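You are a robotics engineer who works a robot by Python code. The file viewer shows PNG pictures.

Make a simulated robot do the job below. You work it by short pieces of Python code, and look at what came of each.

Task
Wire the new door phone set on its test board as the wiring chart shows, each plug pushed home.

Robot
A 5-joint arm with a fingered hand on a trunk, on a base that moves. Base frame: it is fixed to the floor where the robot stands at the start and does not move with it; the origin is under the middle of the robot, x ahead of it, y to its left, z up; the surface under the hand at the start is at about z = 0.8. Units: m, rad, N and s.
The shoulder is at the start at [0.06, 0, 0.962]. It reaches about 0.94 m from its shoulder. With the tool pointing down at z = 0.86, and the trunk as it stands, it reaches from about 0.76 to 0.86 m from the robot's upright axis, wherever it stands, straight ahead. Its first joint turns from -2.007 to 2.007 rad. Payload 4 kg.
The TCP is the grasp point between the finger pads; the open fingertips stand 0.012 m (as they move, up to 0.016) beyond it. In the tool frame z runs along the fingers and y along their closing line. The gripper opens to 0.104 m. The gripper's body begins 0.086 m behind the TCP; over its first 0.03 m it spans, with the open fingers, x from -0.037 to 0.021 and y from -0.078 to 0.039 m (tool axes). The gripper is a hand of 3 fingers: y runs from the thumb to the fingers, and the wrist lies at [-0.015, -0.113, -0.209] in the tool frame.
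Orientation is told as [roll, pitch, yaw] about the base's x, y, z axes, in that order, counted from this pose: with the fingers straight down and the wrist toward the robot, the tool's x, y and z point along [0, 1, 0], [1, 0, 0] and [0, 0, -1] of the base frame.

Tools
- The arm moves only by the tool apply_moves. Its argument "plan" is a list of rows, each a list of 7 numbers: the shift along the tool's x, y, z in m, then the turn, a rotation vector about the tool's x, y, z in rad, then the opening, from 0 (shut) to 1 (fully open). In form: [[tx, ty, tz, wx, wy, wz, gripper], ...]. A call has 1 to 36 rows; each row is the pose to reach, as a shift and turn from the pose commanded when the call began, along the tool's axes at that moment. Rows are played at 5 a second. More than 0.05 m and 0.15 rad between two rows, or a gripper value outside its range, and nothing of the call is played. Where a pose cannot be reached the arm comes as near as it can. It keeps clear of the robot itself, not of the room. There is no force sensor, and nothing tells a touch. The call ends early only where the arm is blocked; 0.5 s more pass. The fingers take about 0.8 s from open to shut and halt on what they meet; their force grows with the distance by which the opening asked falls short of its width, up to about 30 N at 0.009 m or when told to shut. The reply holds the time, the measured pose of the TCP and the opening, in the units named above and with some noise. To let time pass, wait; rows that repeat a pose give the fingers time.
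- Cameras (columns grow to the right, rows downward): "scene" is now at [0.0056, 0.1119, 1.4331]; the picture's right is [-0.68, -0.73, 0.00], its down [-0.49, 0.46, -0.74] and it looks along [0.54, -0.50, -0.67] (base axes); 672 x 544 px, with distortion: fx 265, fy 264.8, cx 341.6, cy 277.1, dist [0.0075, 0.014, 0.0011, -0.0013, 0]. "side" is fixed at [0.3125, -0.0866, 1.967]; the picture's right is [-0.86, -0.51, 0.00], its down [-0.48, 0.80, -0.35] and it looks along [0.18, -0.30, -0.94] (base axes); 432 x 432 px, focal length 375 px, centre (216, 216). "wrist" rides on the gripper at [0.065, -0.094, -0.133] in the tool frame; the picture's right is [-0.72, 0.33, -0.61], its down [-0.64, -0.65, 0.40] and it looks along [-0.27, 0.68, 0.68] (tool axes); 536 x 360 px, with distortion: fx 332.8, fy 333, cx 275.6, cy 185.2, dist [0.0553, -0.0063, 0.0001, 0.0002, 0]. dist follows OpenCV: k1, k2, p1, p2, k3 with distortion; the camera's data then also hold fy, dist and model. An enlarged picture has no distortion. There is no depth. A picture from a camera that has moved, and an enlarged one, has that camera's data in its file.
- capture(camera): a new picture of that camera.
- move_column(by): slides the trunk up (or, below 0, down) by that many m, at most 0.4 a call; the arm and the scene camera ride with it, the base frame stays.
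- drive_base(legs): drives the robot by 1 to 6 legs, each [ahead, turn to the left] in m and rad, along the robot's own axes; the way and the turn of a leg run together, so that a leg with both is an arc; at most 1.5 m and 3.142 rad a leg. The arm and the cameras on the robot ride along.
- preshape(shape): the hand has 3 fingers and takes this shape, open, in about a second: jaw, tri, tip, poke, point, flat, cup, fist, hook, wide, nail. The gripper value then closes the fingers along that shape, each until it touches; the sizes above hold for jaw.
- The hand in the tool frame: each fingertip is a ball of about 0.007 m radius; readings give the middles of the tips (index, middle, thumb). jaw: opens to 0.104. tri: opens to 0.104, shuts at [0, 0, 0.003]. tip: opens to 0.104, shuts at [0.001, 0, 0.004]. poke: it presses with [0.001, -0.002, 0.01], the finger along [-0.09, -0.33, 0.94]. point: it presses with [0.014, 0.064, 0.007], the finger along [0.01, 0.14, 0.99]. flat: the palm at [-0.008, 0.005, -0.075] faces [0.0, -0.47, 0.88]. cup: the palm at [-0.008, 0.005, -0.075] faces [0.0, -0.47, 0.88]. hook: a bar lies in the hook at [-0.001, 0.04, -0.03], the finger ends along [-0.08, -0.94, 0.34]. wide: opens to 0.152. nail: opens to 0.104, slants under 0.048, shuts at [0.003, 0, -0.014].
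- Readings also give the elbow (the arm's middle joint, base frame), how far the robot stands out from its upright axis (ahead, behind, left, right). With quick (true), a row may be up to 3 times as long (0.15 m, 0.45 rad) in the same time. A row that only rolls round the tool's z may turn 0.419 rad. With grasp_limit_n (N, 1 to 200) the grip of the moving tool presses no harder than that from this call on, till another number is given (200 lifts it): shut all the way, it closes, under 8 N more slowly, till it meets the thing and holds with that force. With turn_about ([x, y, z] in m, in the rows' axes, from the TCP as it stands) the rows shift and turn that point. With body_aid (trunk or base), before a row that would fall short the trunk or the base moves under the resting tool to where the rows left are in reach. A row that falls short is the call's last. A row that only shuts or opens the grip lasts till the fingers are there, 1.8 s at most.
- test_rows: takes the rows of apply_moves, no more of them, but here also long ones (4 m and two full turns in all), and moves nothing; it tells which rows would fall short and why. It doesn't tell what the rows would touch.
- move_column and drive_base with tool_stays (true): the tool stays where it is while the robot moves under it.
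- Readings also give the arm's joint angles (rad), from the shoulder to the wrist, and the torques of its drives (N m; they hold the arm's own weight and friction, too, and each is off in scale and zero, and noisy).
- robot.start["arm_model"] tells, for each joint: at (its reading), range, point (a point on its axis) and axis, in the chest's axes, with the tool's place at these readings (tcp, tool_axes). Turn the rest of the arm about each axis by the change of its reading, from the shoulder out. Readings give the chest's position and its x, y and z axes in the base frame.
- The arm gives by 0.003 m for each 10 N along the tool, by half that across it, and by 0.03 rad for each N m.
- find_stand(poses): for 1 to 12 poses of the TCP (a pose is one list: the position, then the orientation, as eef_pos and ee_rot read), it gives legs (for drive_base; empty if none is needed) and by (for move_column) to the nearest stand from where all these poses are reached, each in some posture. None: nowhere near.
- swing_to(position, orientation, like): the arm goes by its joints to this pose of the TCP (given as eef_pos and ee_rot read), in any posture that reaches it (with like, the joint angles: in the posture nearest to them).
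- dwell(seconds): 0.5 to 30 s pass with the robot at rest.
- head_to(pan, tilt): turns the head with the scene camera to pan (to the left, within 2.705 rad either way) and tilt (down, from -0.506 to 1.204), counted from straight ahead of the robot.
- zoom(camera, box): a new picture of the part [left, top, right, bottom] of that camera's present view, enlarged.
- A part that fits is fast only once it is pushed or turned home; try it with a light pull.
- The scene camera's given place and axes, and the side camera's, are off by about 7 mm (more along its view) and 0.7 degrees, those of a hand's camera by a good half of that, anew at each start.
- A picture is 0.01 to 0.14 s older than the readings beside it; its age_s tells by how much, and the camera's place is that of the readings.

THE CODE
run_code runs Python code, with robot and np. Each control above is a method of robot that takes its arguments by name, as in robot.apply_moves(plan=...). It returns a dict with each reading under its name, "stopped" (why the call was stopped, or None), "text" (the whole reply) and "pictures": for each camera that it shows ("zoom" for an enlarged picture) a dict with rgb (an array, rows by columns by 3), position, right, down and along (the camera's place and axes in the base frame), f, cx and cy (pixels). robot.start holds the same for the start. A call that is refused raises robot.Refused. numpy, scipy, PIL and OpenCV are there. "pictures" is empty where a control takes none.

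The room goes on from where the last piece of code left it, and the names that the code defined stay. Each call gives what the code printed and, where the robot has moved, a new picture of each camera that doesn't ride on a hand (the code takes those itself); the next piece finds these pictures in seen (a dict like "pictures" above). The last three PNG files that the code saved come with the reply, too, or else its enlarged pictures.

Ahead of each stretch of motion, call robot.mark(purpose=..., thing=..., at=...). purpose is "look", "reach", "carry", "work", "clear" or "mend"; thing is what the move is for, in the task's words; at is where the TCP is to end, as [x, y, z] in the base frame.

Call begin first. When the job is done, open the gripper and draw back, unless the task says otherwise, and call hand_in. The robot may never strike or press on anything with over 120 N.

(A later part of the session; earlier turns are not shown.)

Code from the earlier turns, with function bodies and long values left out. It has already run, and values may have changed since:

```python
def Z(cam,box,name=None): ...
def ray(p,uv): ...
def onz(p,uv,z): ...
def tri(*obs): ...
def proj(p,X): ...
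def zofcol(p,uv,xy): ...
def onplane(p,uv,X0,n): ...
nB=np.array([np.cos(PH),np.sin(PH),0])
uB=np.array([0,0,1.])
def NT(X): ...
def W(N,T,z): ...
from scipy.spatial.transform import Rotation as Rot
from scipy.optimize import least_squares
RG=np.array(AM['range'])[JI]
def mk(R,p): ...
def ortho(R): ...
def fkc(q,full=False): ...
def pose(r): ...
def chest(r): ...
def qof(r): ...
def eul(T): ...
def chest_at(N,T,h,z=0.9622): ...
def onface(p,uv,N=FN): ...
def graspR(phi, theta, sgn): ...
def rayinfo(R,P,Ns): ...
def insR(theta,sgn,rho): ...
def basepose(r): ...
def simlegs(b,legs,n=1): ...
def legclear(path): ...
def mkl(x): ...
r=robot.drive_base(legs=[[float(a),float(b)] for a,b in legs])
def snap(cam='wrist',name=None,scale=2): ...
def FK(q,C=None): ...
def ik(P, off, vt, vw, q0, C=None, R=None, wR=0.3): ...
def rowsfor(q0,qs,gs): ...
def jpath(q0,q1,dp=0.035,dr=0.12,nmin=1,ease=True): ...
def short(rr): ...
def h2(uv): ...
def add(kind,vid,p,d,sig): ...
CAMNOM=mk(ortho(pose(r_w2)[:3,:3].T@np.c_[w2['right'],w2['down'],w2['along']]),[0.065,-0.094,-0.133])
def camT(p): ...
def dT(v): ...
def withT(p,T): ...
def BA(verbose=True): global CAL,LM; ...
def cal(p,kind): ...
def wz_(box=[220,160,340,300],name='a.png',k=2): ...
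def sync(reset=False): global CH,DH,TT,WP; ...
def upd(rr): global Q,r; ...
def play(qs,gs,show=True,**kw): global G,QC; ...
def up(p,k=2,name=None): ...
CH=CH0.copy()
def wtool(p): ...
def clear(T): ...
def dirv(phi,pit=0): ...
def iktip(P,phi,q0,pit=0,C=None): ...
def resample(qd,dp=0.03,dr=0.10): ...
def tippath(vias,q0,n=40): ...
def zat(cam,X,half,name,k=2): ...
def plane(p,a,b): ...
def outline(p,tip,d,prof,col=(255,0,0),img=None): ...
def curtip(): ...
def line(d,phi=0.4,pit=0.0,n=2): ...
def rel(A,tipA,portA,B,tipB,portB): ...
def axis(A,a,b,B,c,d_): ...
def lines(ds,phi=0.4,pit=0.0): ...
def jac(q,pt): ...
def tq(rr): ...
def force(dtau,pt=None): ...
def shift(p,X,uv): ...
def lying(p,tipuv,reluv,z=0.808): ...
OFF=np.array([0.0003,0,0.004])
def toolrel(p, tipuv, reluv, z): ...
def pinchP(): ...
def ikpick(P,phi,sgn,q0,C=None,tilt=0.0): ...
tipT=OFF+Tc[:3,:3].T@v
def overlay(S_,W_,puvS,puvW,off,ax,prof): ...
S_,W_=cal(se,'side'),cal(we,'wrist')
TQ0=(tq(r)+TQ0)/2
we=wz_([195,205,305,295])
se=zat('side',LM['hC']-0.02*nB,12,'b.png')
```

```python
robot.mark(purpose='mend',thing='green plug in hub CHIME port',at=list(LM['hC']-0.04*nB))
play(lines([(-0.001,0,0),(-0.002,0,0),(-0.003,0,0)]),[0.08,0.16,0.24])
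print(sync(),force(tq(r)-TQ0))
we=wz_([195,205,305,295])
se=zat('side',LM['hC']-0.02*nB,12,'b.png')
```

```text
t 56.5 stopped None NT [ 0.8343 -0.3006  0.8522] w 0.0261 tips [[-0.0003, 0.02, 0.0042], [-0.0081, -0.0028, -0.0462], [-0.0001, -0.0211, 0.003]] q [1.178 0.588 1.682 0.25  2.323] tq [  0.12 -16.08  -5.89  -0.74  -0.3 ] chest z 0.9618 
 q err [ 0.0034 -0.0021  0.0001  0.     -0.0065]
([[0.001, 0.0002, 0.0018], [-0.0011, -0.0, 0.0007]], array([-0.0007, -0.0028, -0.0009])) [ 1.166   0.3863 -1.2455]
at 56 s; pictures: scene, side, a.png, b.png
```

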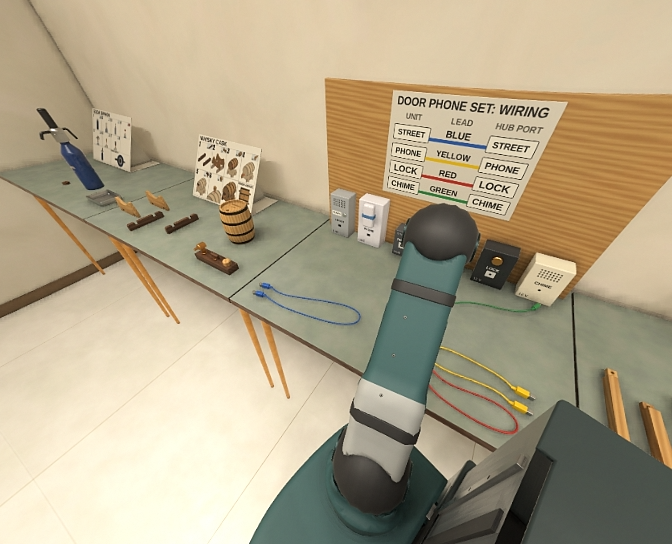

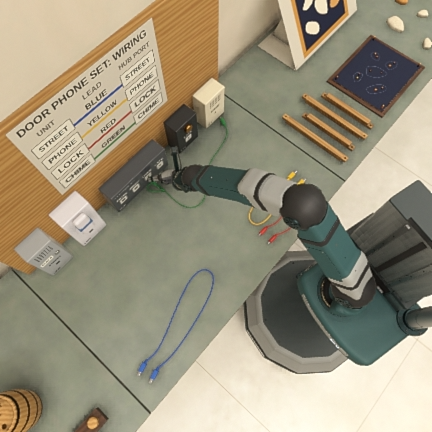

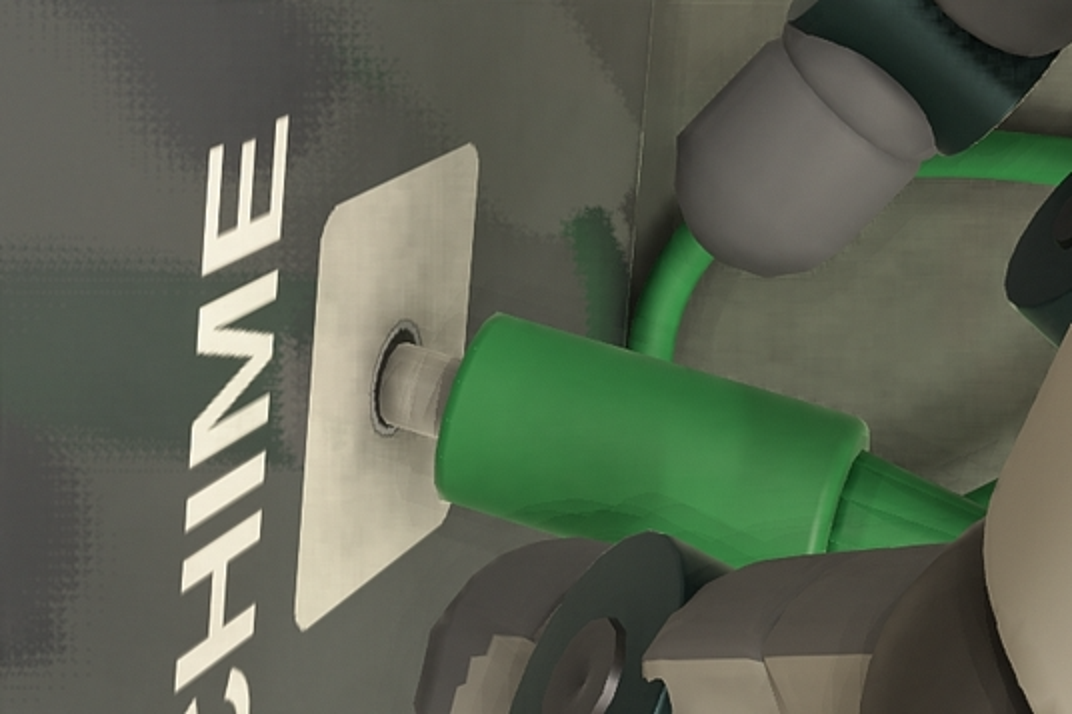

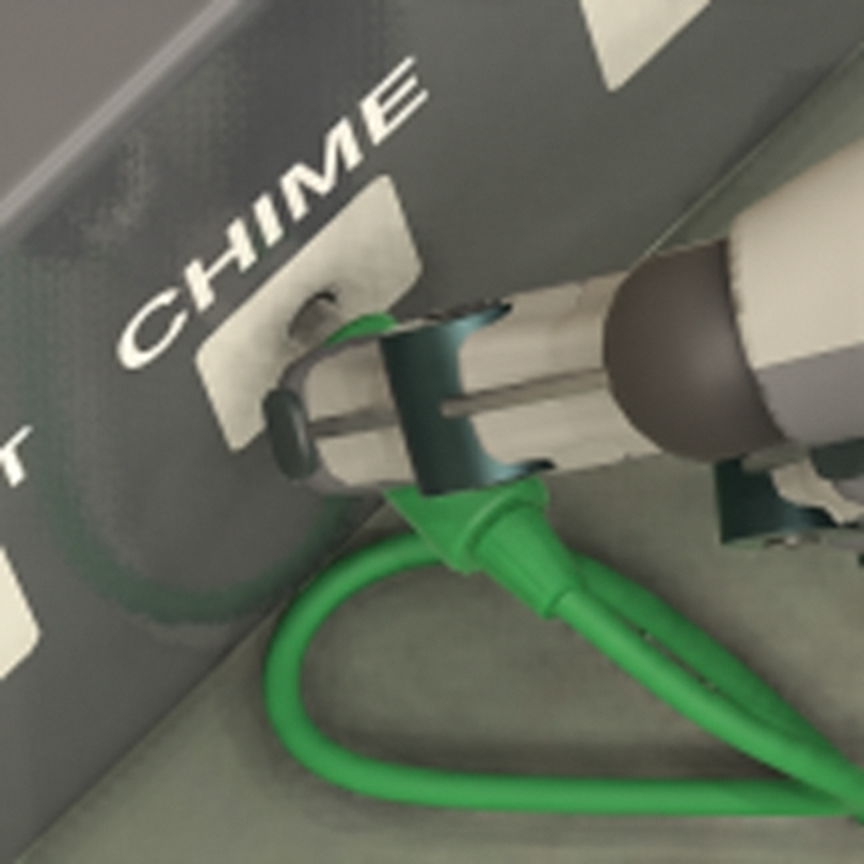

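```python
S_,W_=cal(se,'side'),cal(we,'wrist')
port,e=tri((S_,(311,314)),(W_,(397,378)));print(NT(port),e)
ax=axis(S_,(316,323),(562,600),W_,(474,408),(840,518))
back,e=tri((S_,(497,527)),(W_,(840,518)));print('back',NT(back-port)*1000,e)
th_,e=tri((S_,(368,415)),(W_,(562,685)));print('thumb',NT(th_-port)*1000,e)
Tc=camT(we)@np.linalg.inv(CAMNOM)
print('thumb by reading',NT((Tc@np.r_[r['fingertips'][2],1])[:3]-port)*1000,'pinch',NT((Tc@np.r_[OFF,1])[:3]-port)*1000, 'from thumb',NT(th_+0.0211*Tc[:3,1]-port)*1000)
print([proj(W_,(Tc@np.r_[t,1])[:3]) for t in r['fingertips']],[proj(S_,(Tc@np.r_[t,1])[:3]) for t in r['fingertips']])
```

```text
[ 0.8595 -0.2946  0.85  ] [0.0004, 0.0004]
yaw,pitch [-6.8  3.3]
back [-31.4459   4.0088  -0.7593] [0.0007, 0.0007]
thumb [-21.6509   8.9647  20.2497] [0.0, 0.0]
thumb by reading [-20.5693   8.6273  19.1097] pinch [-20.0505  -3.4788   1.8024] from thumb [-22.142   -3.4298   3.1809]
[array([764.1454, 170.0896]), array([1329.6459,  269.0019]), array([552.5866, 668.3592])] [array([578.5678, 405.0268]), array([883.2603, 441.9707]), array([364.803 , 411.3952])]
at 56 s; pictures: none, as the robot has not moved
```

```python
play(lines([(-0.007,0.002,-0.001),(-0.014,0.006,-0.003),(-0.0178,0.0079,-0.0041)]),[0.24,0.24,0.2],grasp_limit_n=6)
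print(sync())
we=wz_([195,205,305,295])
se=zat('side',LM['hC']-0.02*nB,12,'b.png')
```

```text
t 57.5 stopped None NT [ 0.8192 -0.2924  0.8484] w 0.0227 tips [[-0.0002, 0.0141, 0.0033], [-0.0088, -0.0034, -0.0496], [-0.0005, -0.0156, 0.002]] q [1.161 0.557 1.752 0.213 2.342] tq [ -0.29 -14.85  -5.69  -0.48  -0.31] chest z 0.9618 
 q err [ 0.0027 -0.0005 -0.0024  0.0043 -0.0074]
([[0.0014, 0.0027, 0.0022], [0.0016, -0.0002, 0.001]], array([-0.0016,  0.0003,  0.0018]))
at 57 s; pictures: scene, side, a.png, b.png
```

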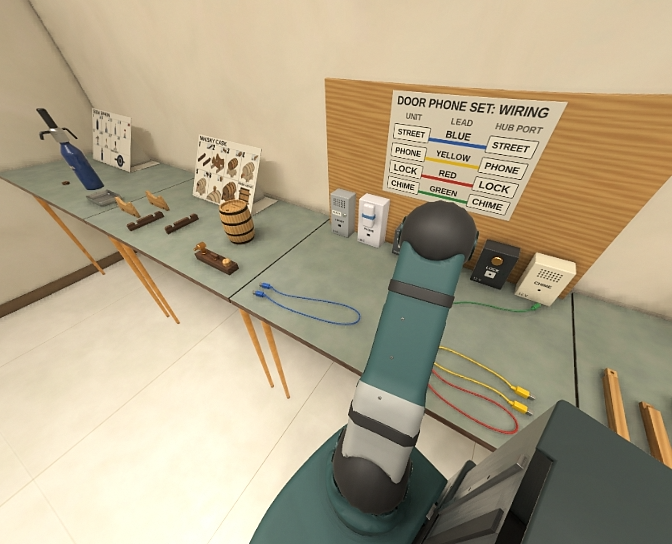

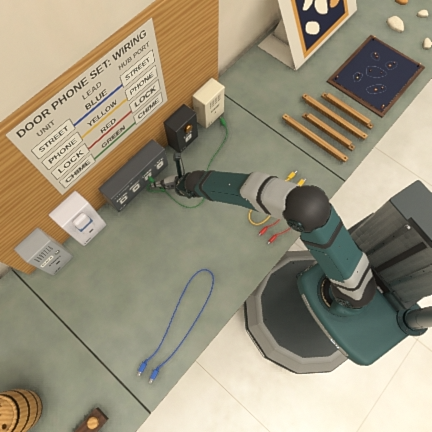

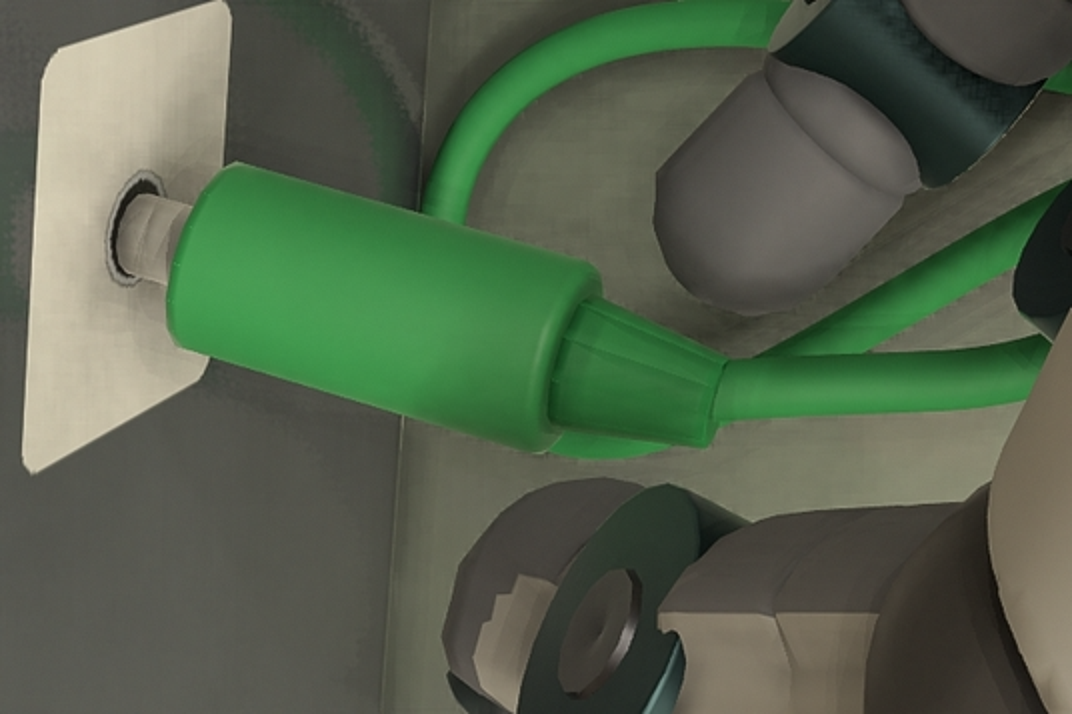

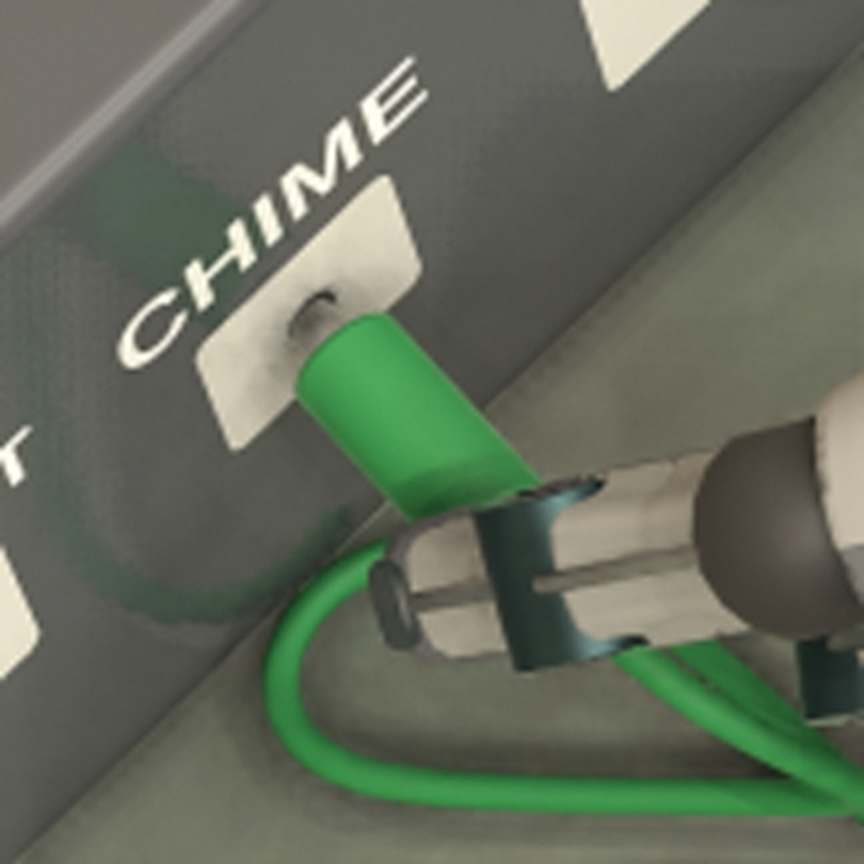

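```python
S_,W_=cal(se,'side'),cal(we,'wrist')
port,e=tri((S_,(311,314)),(W_,(137,228)));print(NT(port),e)
ax=axis(S_,(343,356),(476,505),W_,(208,256),(717,403))
rl,e=tri((S_,(562,600)),(W_,(717,403)));print('relief end',NT(rl-port)*1000,e)
th_,e=tri((S_,(473,587)),(W_,(588,623)));print('thumb',NT(th_-port)*1000,e)
Tc=camT(we)@np.linalg.inv(CAMNOM)
print('pinch',NT((Tc@np.r_[OFF,1])[:3]-port)*1000, 'from thumb',NT(th_+0.019*Tc[:3,1]-port)*1000)
print('relief end in tool',(np.linalg.inv(Tc)@np.r_[rl,1])[:3],'thumb',(np.linalg.inv(Tc)@np.r_[th_,1])[:3])
print('index on x=0',onplane(wtool(we),(755,215),np.zeros(3),np.array([1.,0,0])),'thumb on x=0',onplane(wtool(we),(588,623),np.zeros(3),np.array([1.,0,0])))
```

```text
[ 0.8579 -0.2937  0.8535] [0.0003, 0.0003]
yaw,pitch [-6.6  3.6]
relief end [-41.0814   5.1349  -2.1102] [0.0001, 0.0001]
thumb [-39.8     13.827   13.6633] [0.0004, 0.0004]
pinch [-36.3169   6.0591  -5.4284] from thumb [-40.2582   2.8237  -1.8195]
relief end in tool [-0.001  -0.0021 -0.0014] thumb [ 0.0011 -0.02   -0.0021]
index on x=0 [0.     0.0146 0.0021] thumb on x=0 [ 0.     -0.0185  0.0009]
at 57 s; pictures: none, as the robot has not moved
```

```python
play(lines([(0.0005,0,0)]*5),0.0,grasp_limit_n=6)
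print(sync(),force(tq(r)-TQ0))
we=wz_([195,205,305,295])
se=zat('side',LM['hC']-0.02*nB,12,'b.png')
```

```text
t 59.6 stopped None NT [ 0.8175 -0.2926  0.8475] w 0.0042 tips [[0.001, 0.0076, 0.0041], [-0.0088, -0.002, -0.0566], [0.0007, -0.0104, 0.0027]] q [1.161 0.559 1.749 0.215 2.344] tq [ -0.2  -15.71  -5.99  -0.73  -0.3 ] chest z 0.9618 
 q err [ 0.0025  0.0003 -0.0034  0.0055 -0.0053]
([[0.0013, 0.0009, 0.0005], [-0.0005, 0.0, 0.0001]], array([-0.003 ,  0.0019,  0.0028])) [ 0.4585 -0.1879 -0.6619]
at 60 s; pictures: scene, side, a.png, b.png
```

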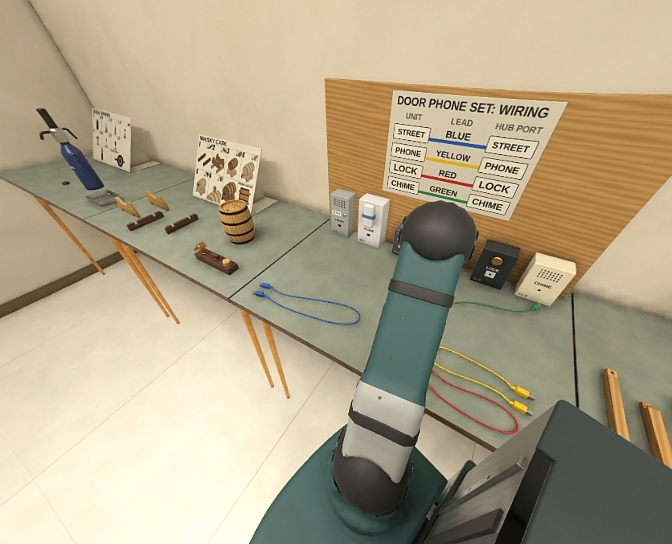

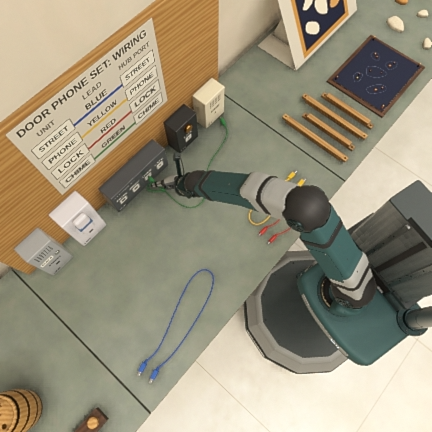

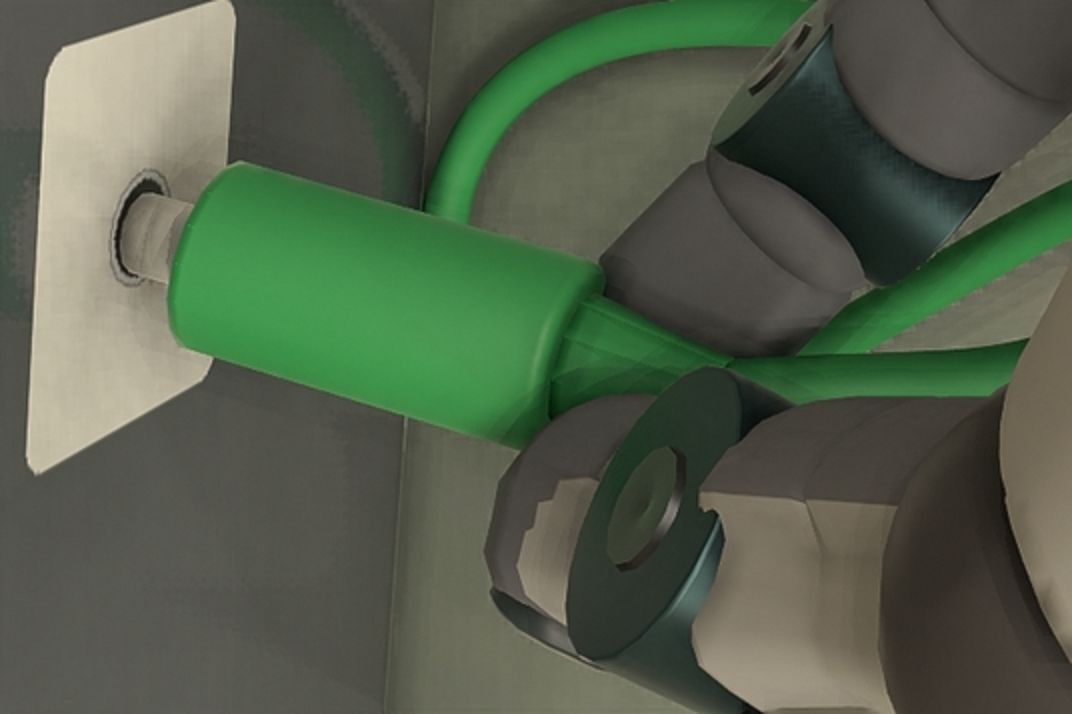

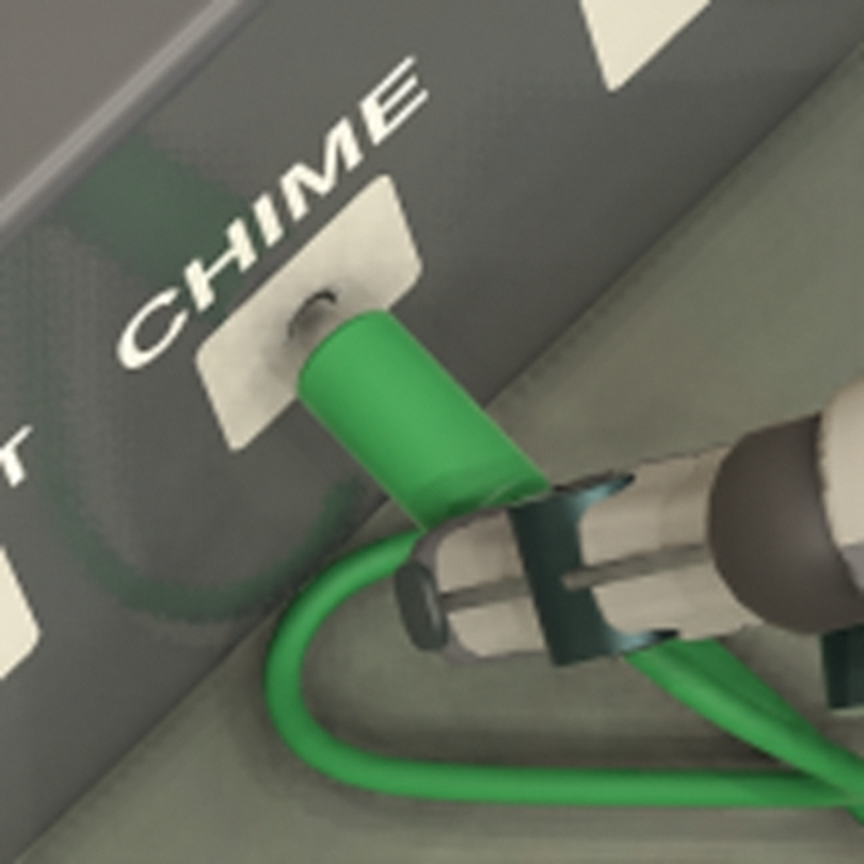

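```python
robot.mark(purpose='work',thing='push green plug home in hub CHIME port',at=list(LM['hC']-0.035*nB))
play(lines([(0.001,-0.002,0.0007),(0.002,-0.0042,0.0014),(0.004,-0.0044,0.0014),(0.006,-0.0044,0.0014)]),0.0,grasp_limit_n=7)
print(sync(),force(tq(r)-TQ0))
we=wz_([195,205,305,295])
se=zat('side',LM['hC']-0.02*nB,12,'b.png')
```

```text
t 60.7 stopped None NT [ 0.8205 -0.2966  0.8484] w 0.0048 tips [[0.0019, 0.008, 0.0044], [-0.0097, -0.0019, -0.0591], [-0.0002, -0.009, 0.0021]] q [1.169 0.564 1.735 0.229 2.337] tq [ -0.05 -17.11  -9.31  -2.31  -0.11] chest z 0.9618 
 q err [ 0.0022 -0.0048  0.006   0.0055 -0.0021]
([[-0.002, 0.0021, -0.0], [-0.0034, 0.0009, -0.0004]], array([ 0.0014,  0.0052, -0.0007])) [-7.7703 -1.2415 -1.2489]
at 61 s; pictures: scene, side, a.png, b.png
```

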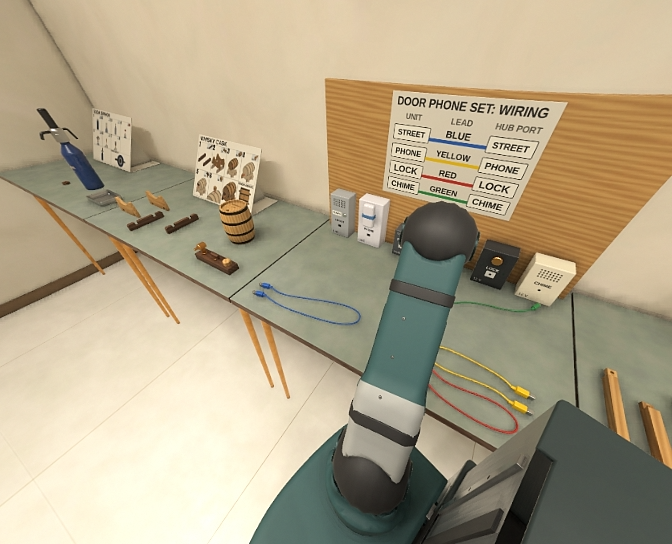

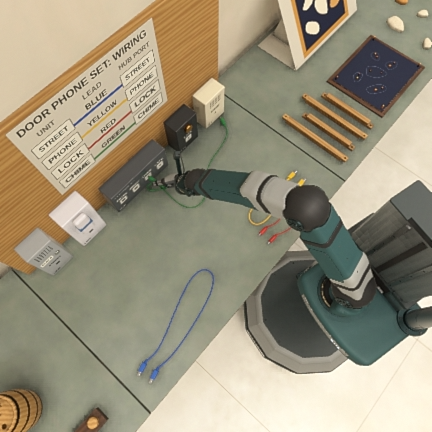

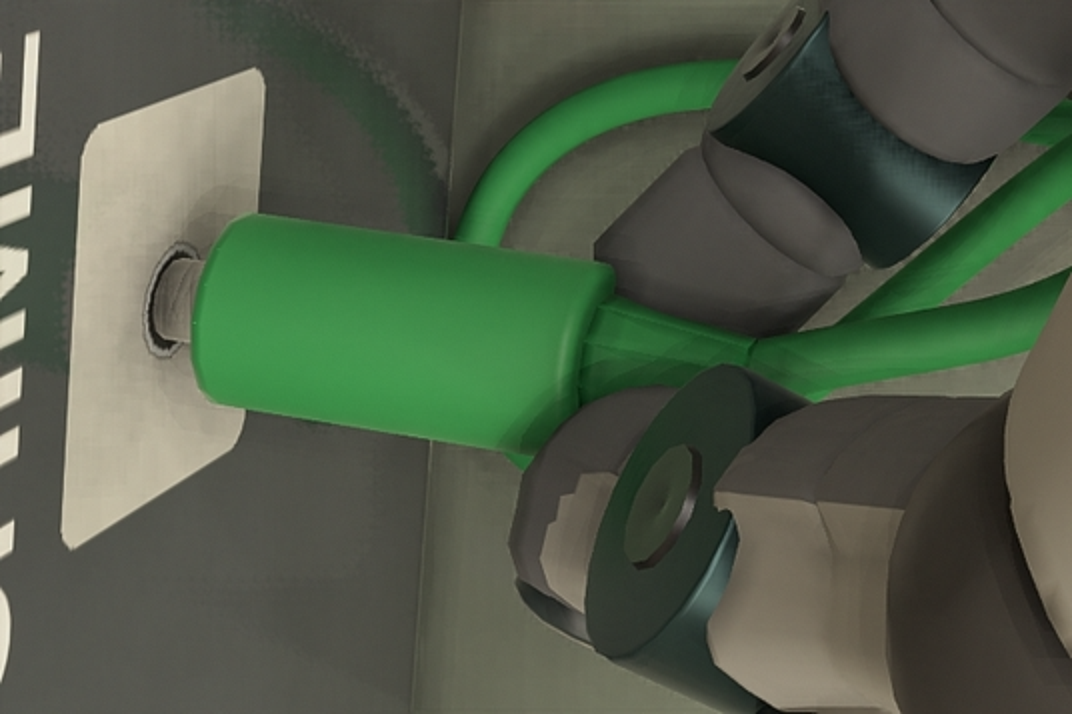

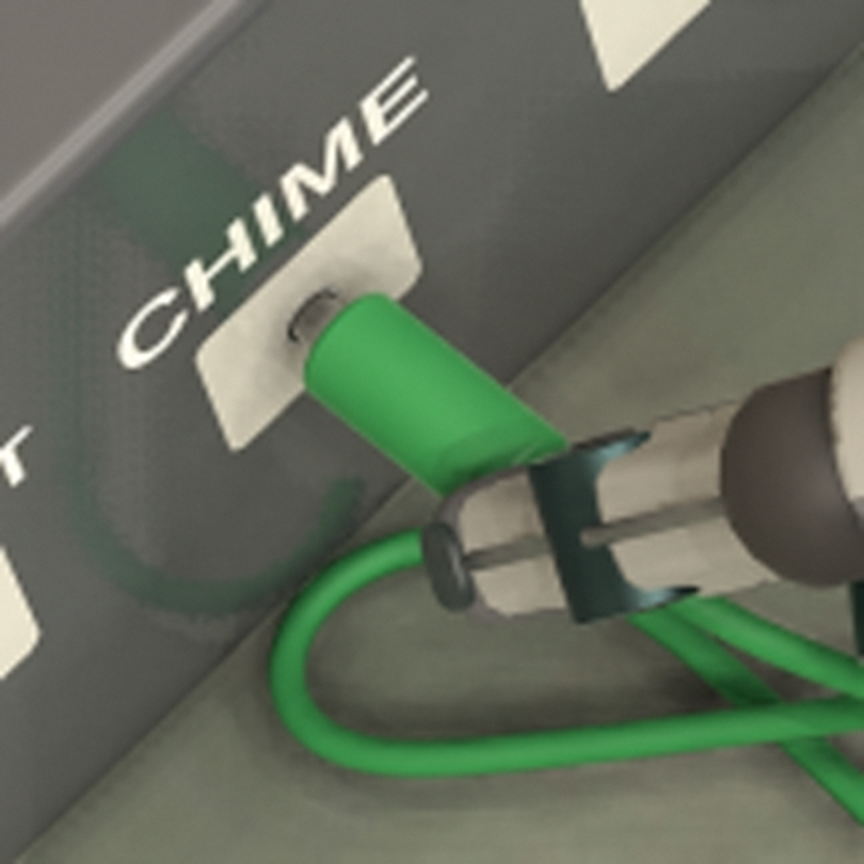

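```python
S_,W_=cal(se,'side'),cal(we,'wrist')
ax=axis(S_,(346,340),(505,470),W_,(232,309),(590,361))
play(lines([(0.002,0.0002,0),(0.004,0.0003,0),(0.006,0.0004,0)]),0.0,grasp_limit_n=8)
print(sync(),force(tq(r)-TQ0))
we=wz_([195,205,305,295])
se=zat('side',LM['hC']-0.02*nB,12,'b.png')
```

```text
yaw,pitch [1.6 1.9]
t 61.6 stopped None NT [ 0.8271 -0.2968  0.85  ] w 0.0054 tips [[0.0011, 0.0079, 0.004], [-0.0097, -0.0019, -0.0591], [-0.0018, -0.0094, 0.0016]] q [1.169 0.576 1.714 0.239 2.337] tq [  0.33 -17.05  -9.98  -2.23  -0.19] chest z 0.9618 
 q err [ 0.0016 -0.0072  0.0101  0.0047 -0.0013]
([[-0.0035, 0.0016, 0.0003], [-0.003, 0.0003, 0.0012]], array([ 0.0023,  0.0056, -0.001 ])) [-8.5019 -0.8198 -1.3109]
at 62 s; pictures: scene, side, a.png, b.png
```

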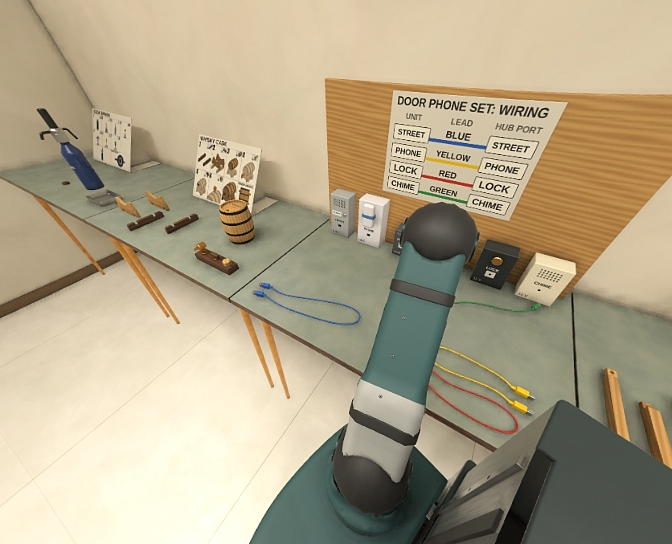

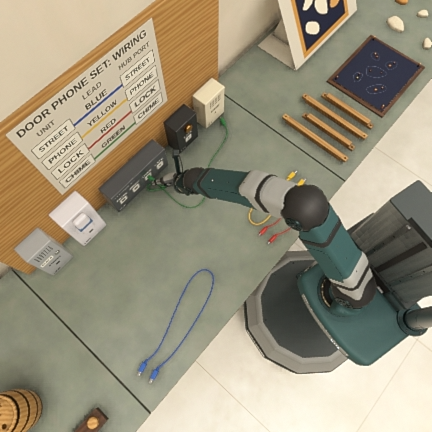

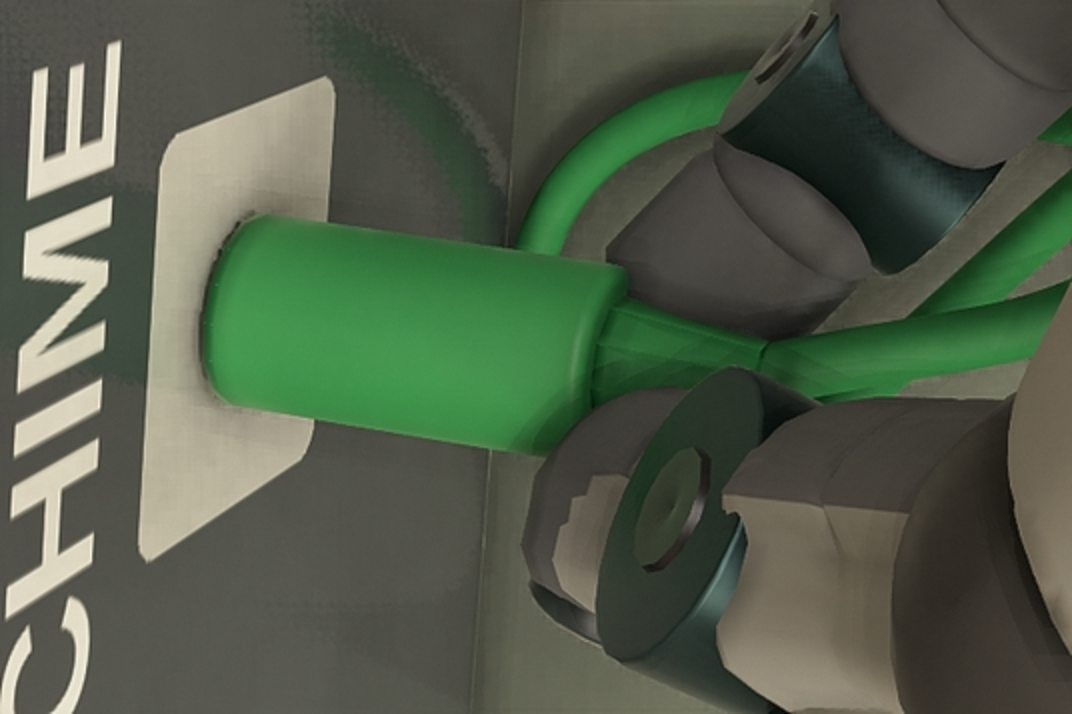

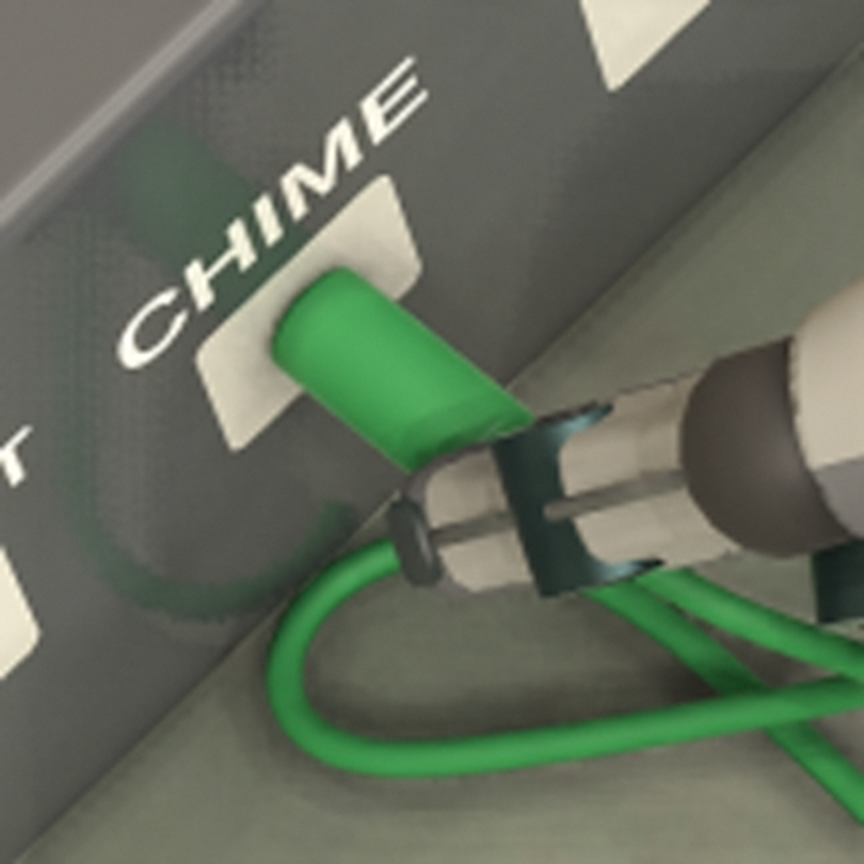

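```python
play(lines([(0.0015,0,0),(0.003,0,0)]),0.0)
print(force(tq(r)-TQ0))
se=zat('side',LM['hC']-0.02*nB,12,'c.png')
play(lines([(-0.004,0,0),(-0.008,0,0),(-0.0105,0,0)]),0.0)
print(sync(),force(tq(r)-TQ0))
we=wz_([195,205,305,295])
se=zat('side',LM['hC']-0.02*nB,12,'b.png')
```

```text
t 62.2 stopped None NT [ 0.8273 -0.2974  0.8494] w 0.0054 tips [[0.0011, 0.0079, 0.004], [-0.0097, -0.0019, -0.0591], [-0.0018, -0.0094, 0.0016]] q [1.169 0.579 1.705 0.246 2.335] tq [  0.85 -18.14 -12.35  -3.47  -0.02] chest z 0.9619 
 q err [ 0.001  -0.0114  0.0137  0.0062 -0.0026]
[-14.81    -1.0139  -1.7327]
t 63.2 stopped None NT [ 0.825  -0.2966  0.85  ] w 0.0053 tips [[0.0011, 0.0079, 0.004], [-0.0097, -0.0019, -0.0591], [0.0002, -0.0089, 0.0023]] q [1.169 0.565 1.73  0.225 2.337] tq [ -0.4  -14.8   -4.7   -0.25  -0.22] chest z 0.9613 
 q err [ 0.0032 -0.0004 -0.005   0.0042 -0.0033]
([[0.0029, 0.0015, 0.0024], [0.0024, -0.0005, 0.0012]], array([-0.0006, -0.0012, -0.0021])) [ 2.3466 -0.1492  0.4347]
at 63 s; pictures: scene, side, c.png, a.png, b.png
```

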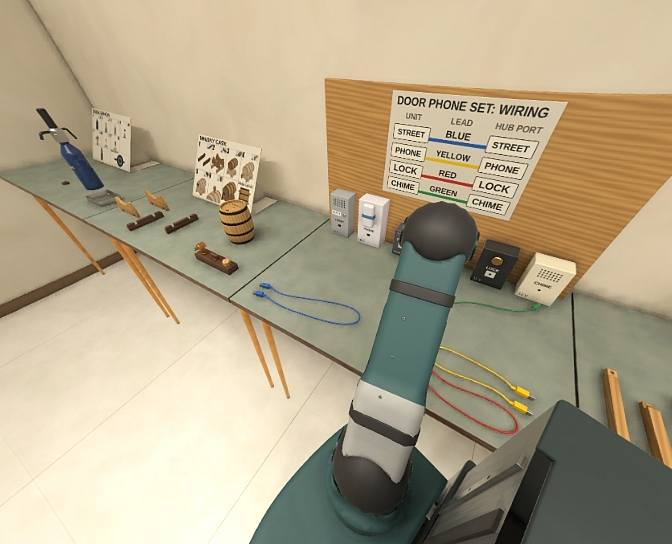

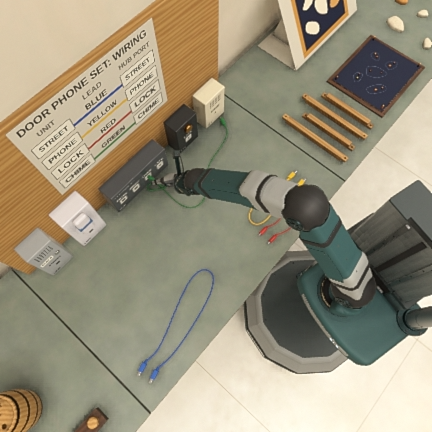

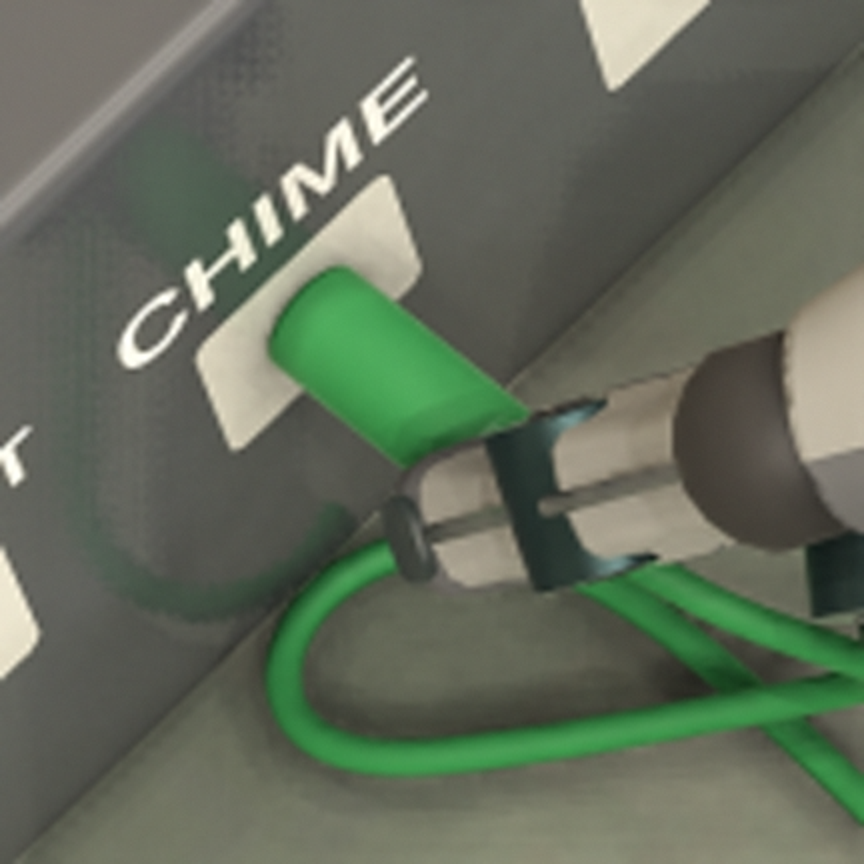

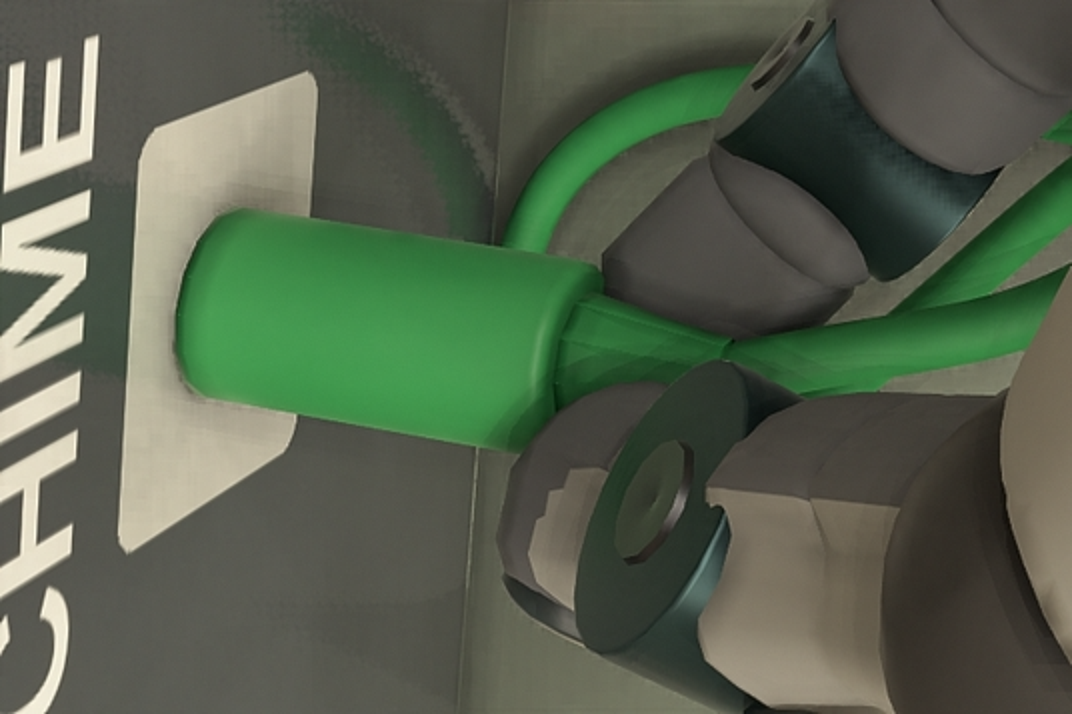

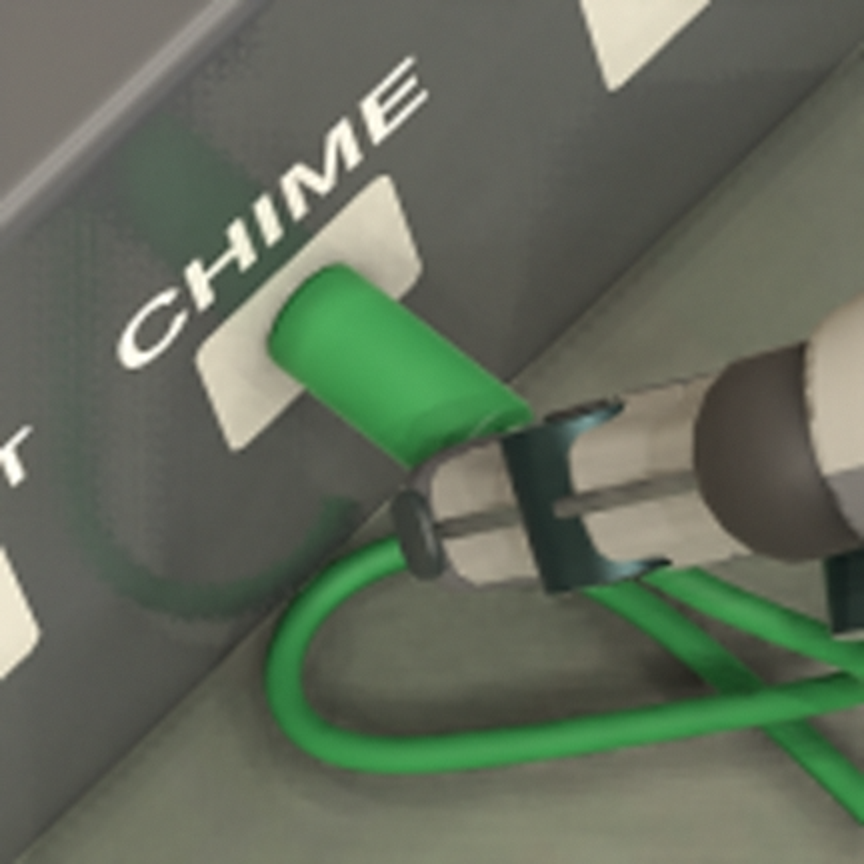

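```python
add('wrist','w3',we,{},1)
cb=Z('scene',[246,278,278,304],'a.png')
sb=up(Z('side',[130,355,165,390]),2,'b.png')
```

```text
at 63 s; pictures: a.png, b.png
```

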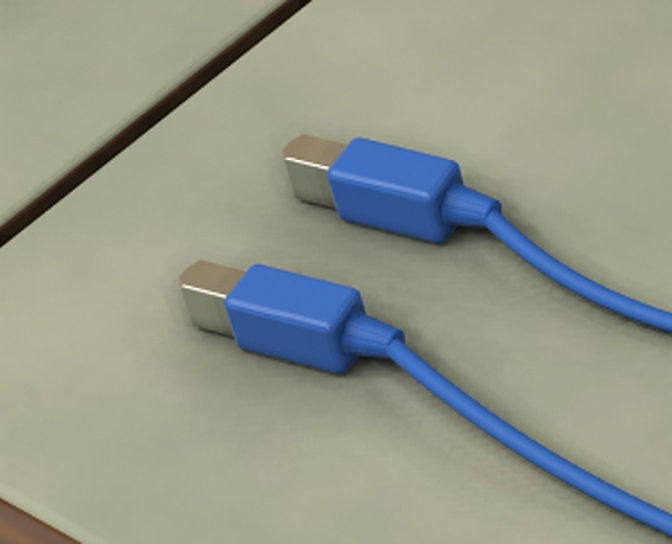

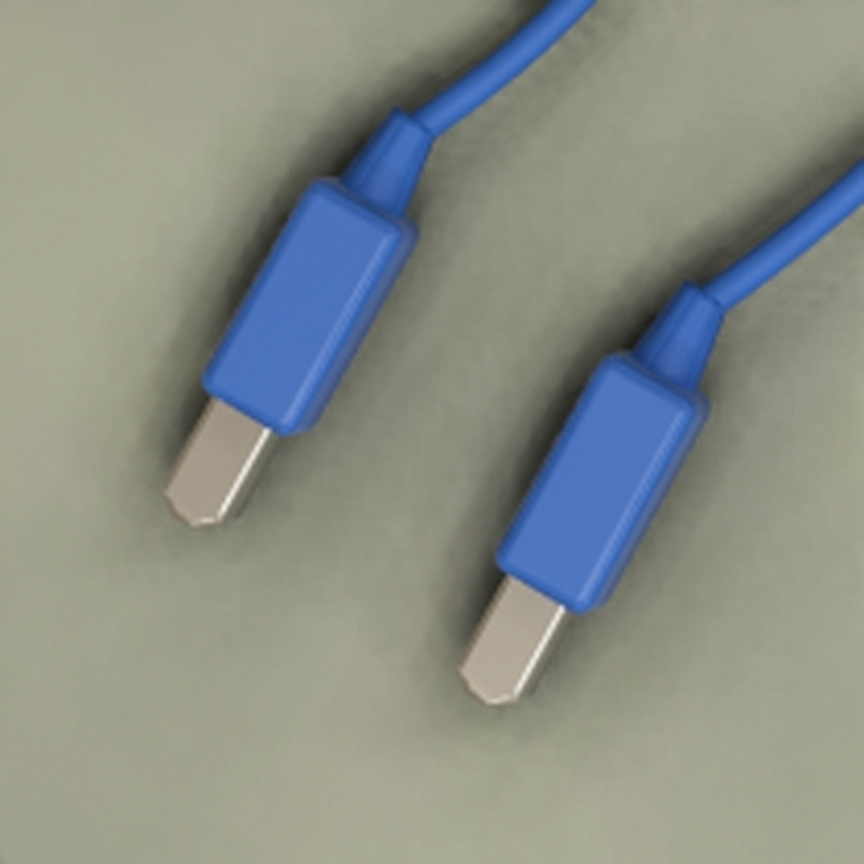

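```python
S_,C_=cal(sb,'side'),cal(cb,'scene')
for nm,a,b in [('A rel',(417,122),(493,213)),('B rel',(706,295),(396,343)),('A top near-back',(398,224),(436,192)),('A top near-front',(285,432),(331,169))]:
    X,e=tri((S_,a),(C_,b));print(nm,NT(X),e)
fA,phA=lying(S_,(243,410),(362,198),0.8165);tA,_=lying(S_,(184,516),(362,198),0.8150)
fB,phB=lying(S_,(537,587),(652,372),0.8165)
PA=W(*fA)-0.015*dirv(phA);PA[2]=0.8105
def planrect(P,phi,sgn,port,q0,C1=None,C2=None,show=True):
    qg,th,e=ikpick(P,phi,sgn,q0,C1);Tg=FK(qg,C1)
    Rp=np.c_[dirv(phi),np.cross(uB,dirv(phi)),uB]; Rn=np.c_[dirv(0.4),np.cross(uB,dirv(0.4)),uB]@Rot.from_rotvec([sgn*np.pi/2,0,0]).as_matrix()
    Rd=Rn@Rp.T@Tg[:3,:3]
    qi,e2=ik(port-0.02*dirv(0.4),OFF,None,None,np.array([qg[0],1.1,0.8,0.3,sgn*2.9]),C2,R=Rd)
    err=np.degrees(NT(Rot.from_matrix(FK(qi,C2)[:3,:3]@Rd.T).as_rotvec()))
    if show: print('pick',qg,'theta',round(th,1),round(e,5),clear(Tg),'\n ins',qi,'err roll,pitch,yaw',err.round(1),np.abs(e2[:3]).max().round(5),clear(FK(qi,C2)))
    return qg,qi,th,err
planrect(PA,phA,1,LM['uS'],np.array([0.3,0.5,2.1,-0.5,1.1]))
print(NT(CH[:3,3]+0.06*CH[:3,0]))
```

```text
A rel [0.463  0.1109 0.8123] [0.0003, 0.0003]
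B rel [0.4248 0.1018 0.812 ] [0.0002, 0.0002]
A top near-back [0.4562 0.119  0.8198] [0.0006, 0.0006]
A top near-front [0.4502 0.1431 0.819 ] [0.0007, 0.0007]
tip [0.4551 0.1455 0.8165] rel [0.4612 0.1205 0.8165] phi 103.6 len 0.0257
tip [0.4523 0.158  0.815 ] rel [0.4614 0.1207 0.815 ] phi 103.7 len 0.0384
tip [0.4167 0.1362 0.8165] rel [0.423  0.1114 0.8165] phi 104.2 len 0.0256
pick [ 0.3057  0.5248  2.0909 -0.4487  1.0337] theta 45.3 0.0 (np.float64(0.0008), 1, np.float64(0.3308), 5) 
 ins [0.657  0.9655 1.1685 0.0905 3.002 ] err roll,pitch,yaw [-5.1 -3.8 -3.4] 0.00058 (np.float64(0.0075), 5, np.float64(0.013), 0)
[ 0.1614 -0.3994  0.9625]
at 63 s; pictures: none, as the robot has not moved
```

```python
RG0=RG.copy();RG[4]=[-2.995,2.995]
def frame(phi,roll=0,pit=0):
    p=dirv(phi,pit);s=np.cross(uB,p);s/=np.linalg.norm(s);return np.c_[p,s,np.cross(p,s)]@Rot.from_rotvec([np.radians(roll),0,0]).as_matrix()
def ikrect(Ptip,Rdes,q0,C=None,w=(0.15,0.3,0.15),tip=None,Rp=None):
    tip=tipT if tip is None else tip;Rp=RPT if Rp is None else Rp
    def f(q):
        T=FK(q,C);return np.r_[(T[:3,:3]@tip+T[:3,3]-Ptip)*100,np.array(w)*NT(Rot.from_matrix(T[:3,:3]@Rp@Rdes.T).as_rotvec())]
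    s=least_squares(f,np.clip(q0,RG[:,0]+1e-4,RG[:,1]-1e-4),bounds=(RG[:,0],RG[:,1]),xtol=1e-13,ftol=1e-13,gtol=1e-13)
    return s.x,np.degrees(s.fun[3:]/np.array(w)).round(1),np.abs(s.fun[:3]).max()/100
for tilt in (0,-3,-5,-7):
  for dphi in (0,-3):
    qg,th,e=ikpick(PA,phA+dphi,1,np.array([0.3,0.5,2.1,-0.5,1.1]),tilt=np.radians(tilt));Tg=FK(qg)
    Rp=Tg[:3,:3].T@frame(phA);tp=OFF+0.027*Rp[:,0]
    qi,err,e2=ikrect(LM['uS']+0.003*nB,frame(0.4,90),np.array([0.66,0.96,1.17,0.1,2.95]),tip=tp,Rp=Rp)
    print(tilt,dphi,'theta',round(th,1),qg,clear(Tg)[:2],'|',qi,err,round(e2,5),clear(FK(qi)))
```

```text
0 0 theta 45.3 [ 0.3057  0.5248  2.0909 -0.4487  1.0337] (np.float64(0.0008), 1) | [0.6533 0.9624 1.1388 0.1818 2.995 ] [-7.4 -1.4 -2.8] 0.0 (np.float64(0.0118), 5, np.float64(0.0173), 1)
0 -3 theta 52.0 [ 0.3064  0.5538  2.1321 -0.6016  1.1317] (np.float64(0.0009), 1) | [0.6565 0.9629 1.1067 0.2625 2.995 ] [-9.  -1.7  4.1] 0.0 (np.float64(0.0149), 3, np.float64(0.0168), 1)
-3 0 theta 48.0 [ 0.3057  0.5438  2.1211 -0.568   1.0314] (np.float64(0.0002), 1) | [0.6545 0.9602 1.1373 0.1929 2.995 ] [-4.7 -0.9 -0.1] 0.0 (np.float64(0.0127), 5, np.float64(0.0173), 1)
-3 -3 theta 55.0 [ 0.3064  0.5821  2.1547 -0.7256  1.1288] (np.float64(0.0002), 1) | [0.6578 0.9609 1.1081 0.2661 2.995 ] [-6.  -1.1  6.9] 0.0 (np.float64(0.0153), 3, np.float64(0.0166), 1)
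-5 0 theta 49.7 [ 0.3057  0.5588  2.1372 -0.6437  1.0274] (np.float64(-0.0002), 1) | [0.6552 0.959  1.1369 0.1981 2.995 ] [-2.8 -0.5  1.4] 0.0 (np.float64(0.0132), 5, np.float64(0.0172), 1)
-5 -3 theta 56.8 [ 0.3063  0.6024  2.1653 -0.8022  1.1237] (np.float64(-0.0002), 1) | [0.6586 0.9596 1.1097 0.2664 2.995 ] [-3.9 -0.7  8.4] 0.0 (np.float64(0.0155), 3, np.float64(0.0165), 1)
-7 0 theta 51.3 [ 0.3056  0.5751  2.1503 -0.7162  1.0215] (np.float64(-0.0006), 1) | [0.6559 0.9578 1.1369 0.2019 2.995 ] [-0.9 -0.2  2.9] 0.0 (np.float64(0.0136), 5, np.float64(0.0172), 1)
-7 -3 theta 58.4 [ 0.3063  0.6233  2.173  -0.8739  1.1161] (np.float64(-0.0006), 1) | [0.6593 0.9584 1.1116 0.2656 2.995 ] [-1.9 -0.3  9.8] 0.0 (np.float64(0.0156), 3, np.float64(0.0164), 1)
at 63 s; pictures: none, as the robot has not moved
```

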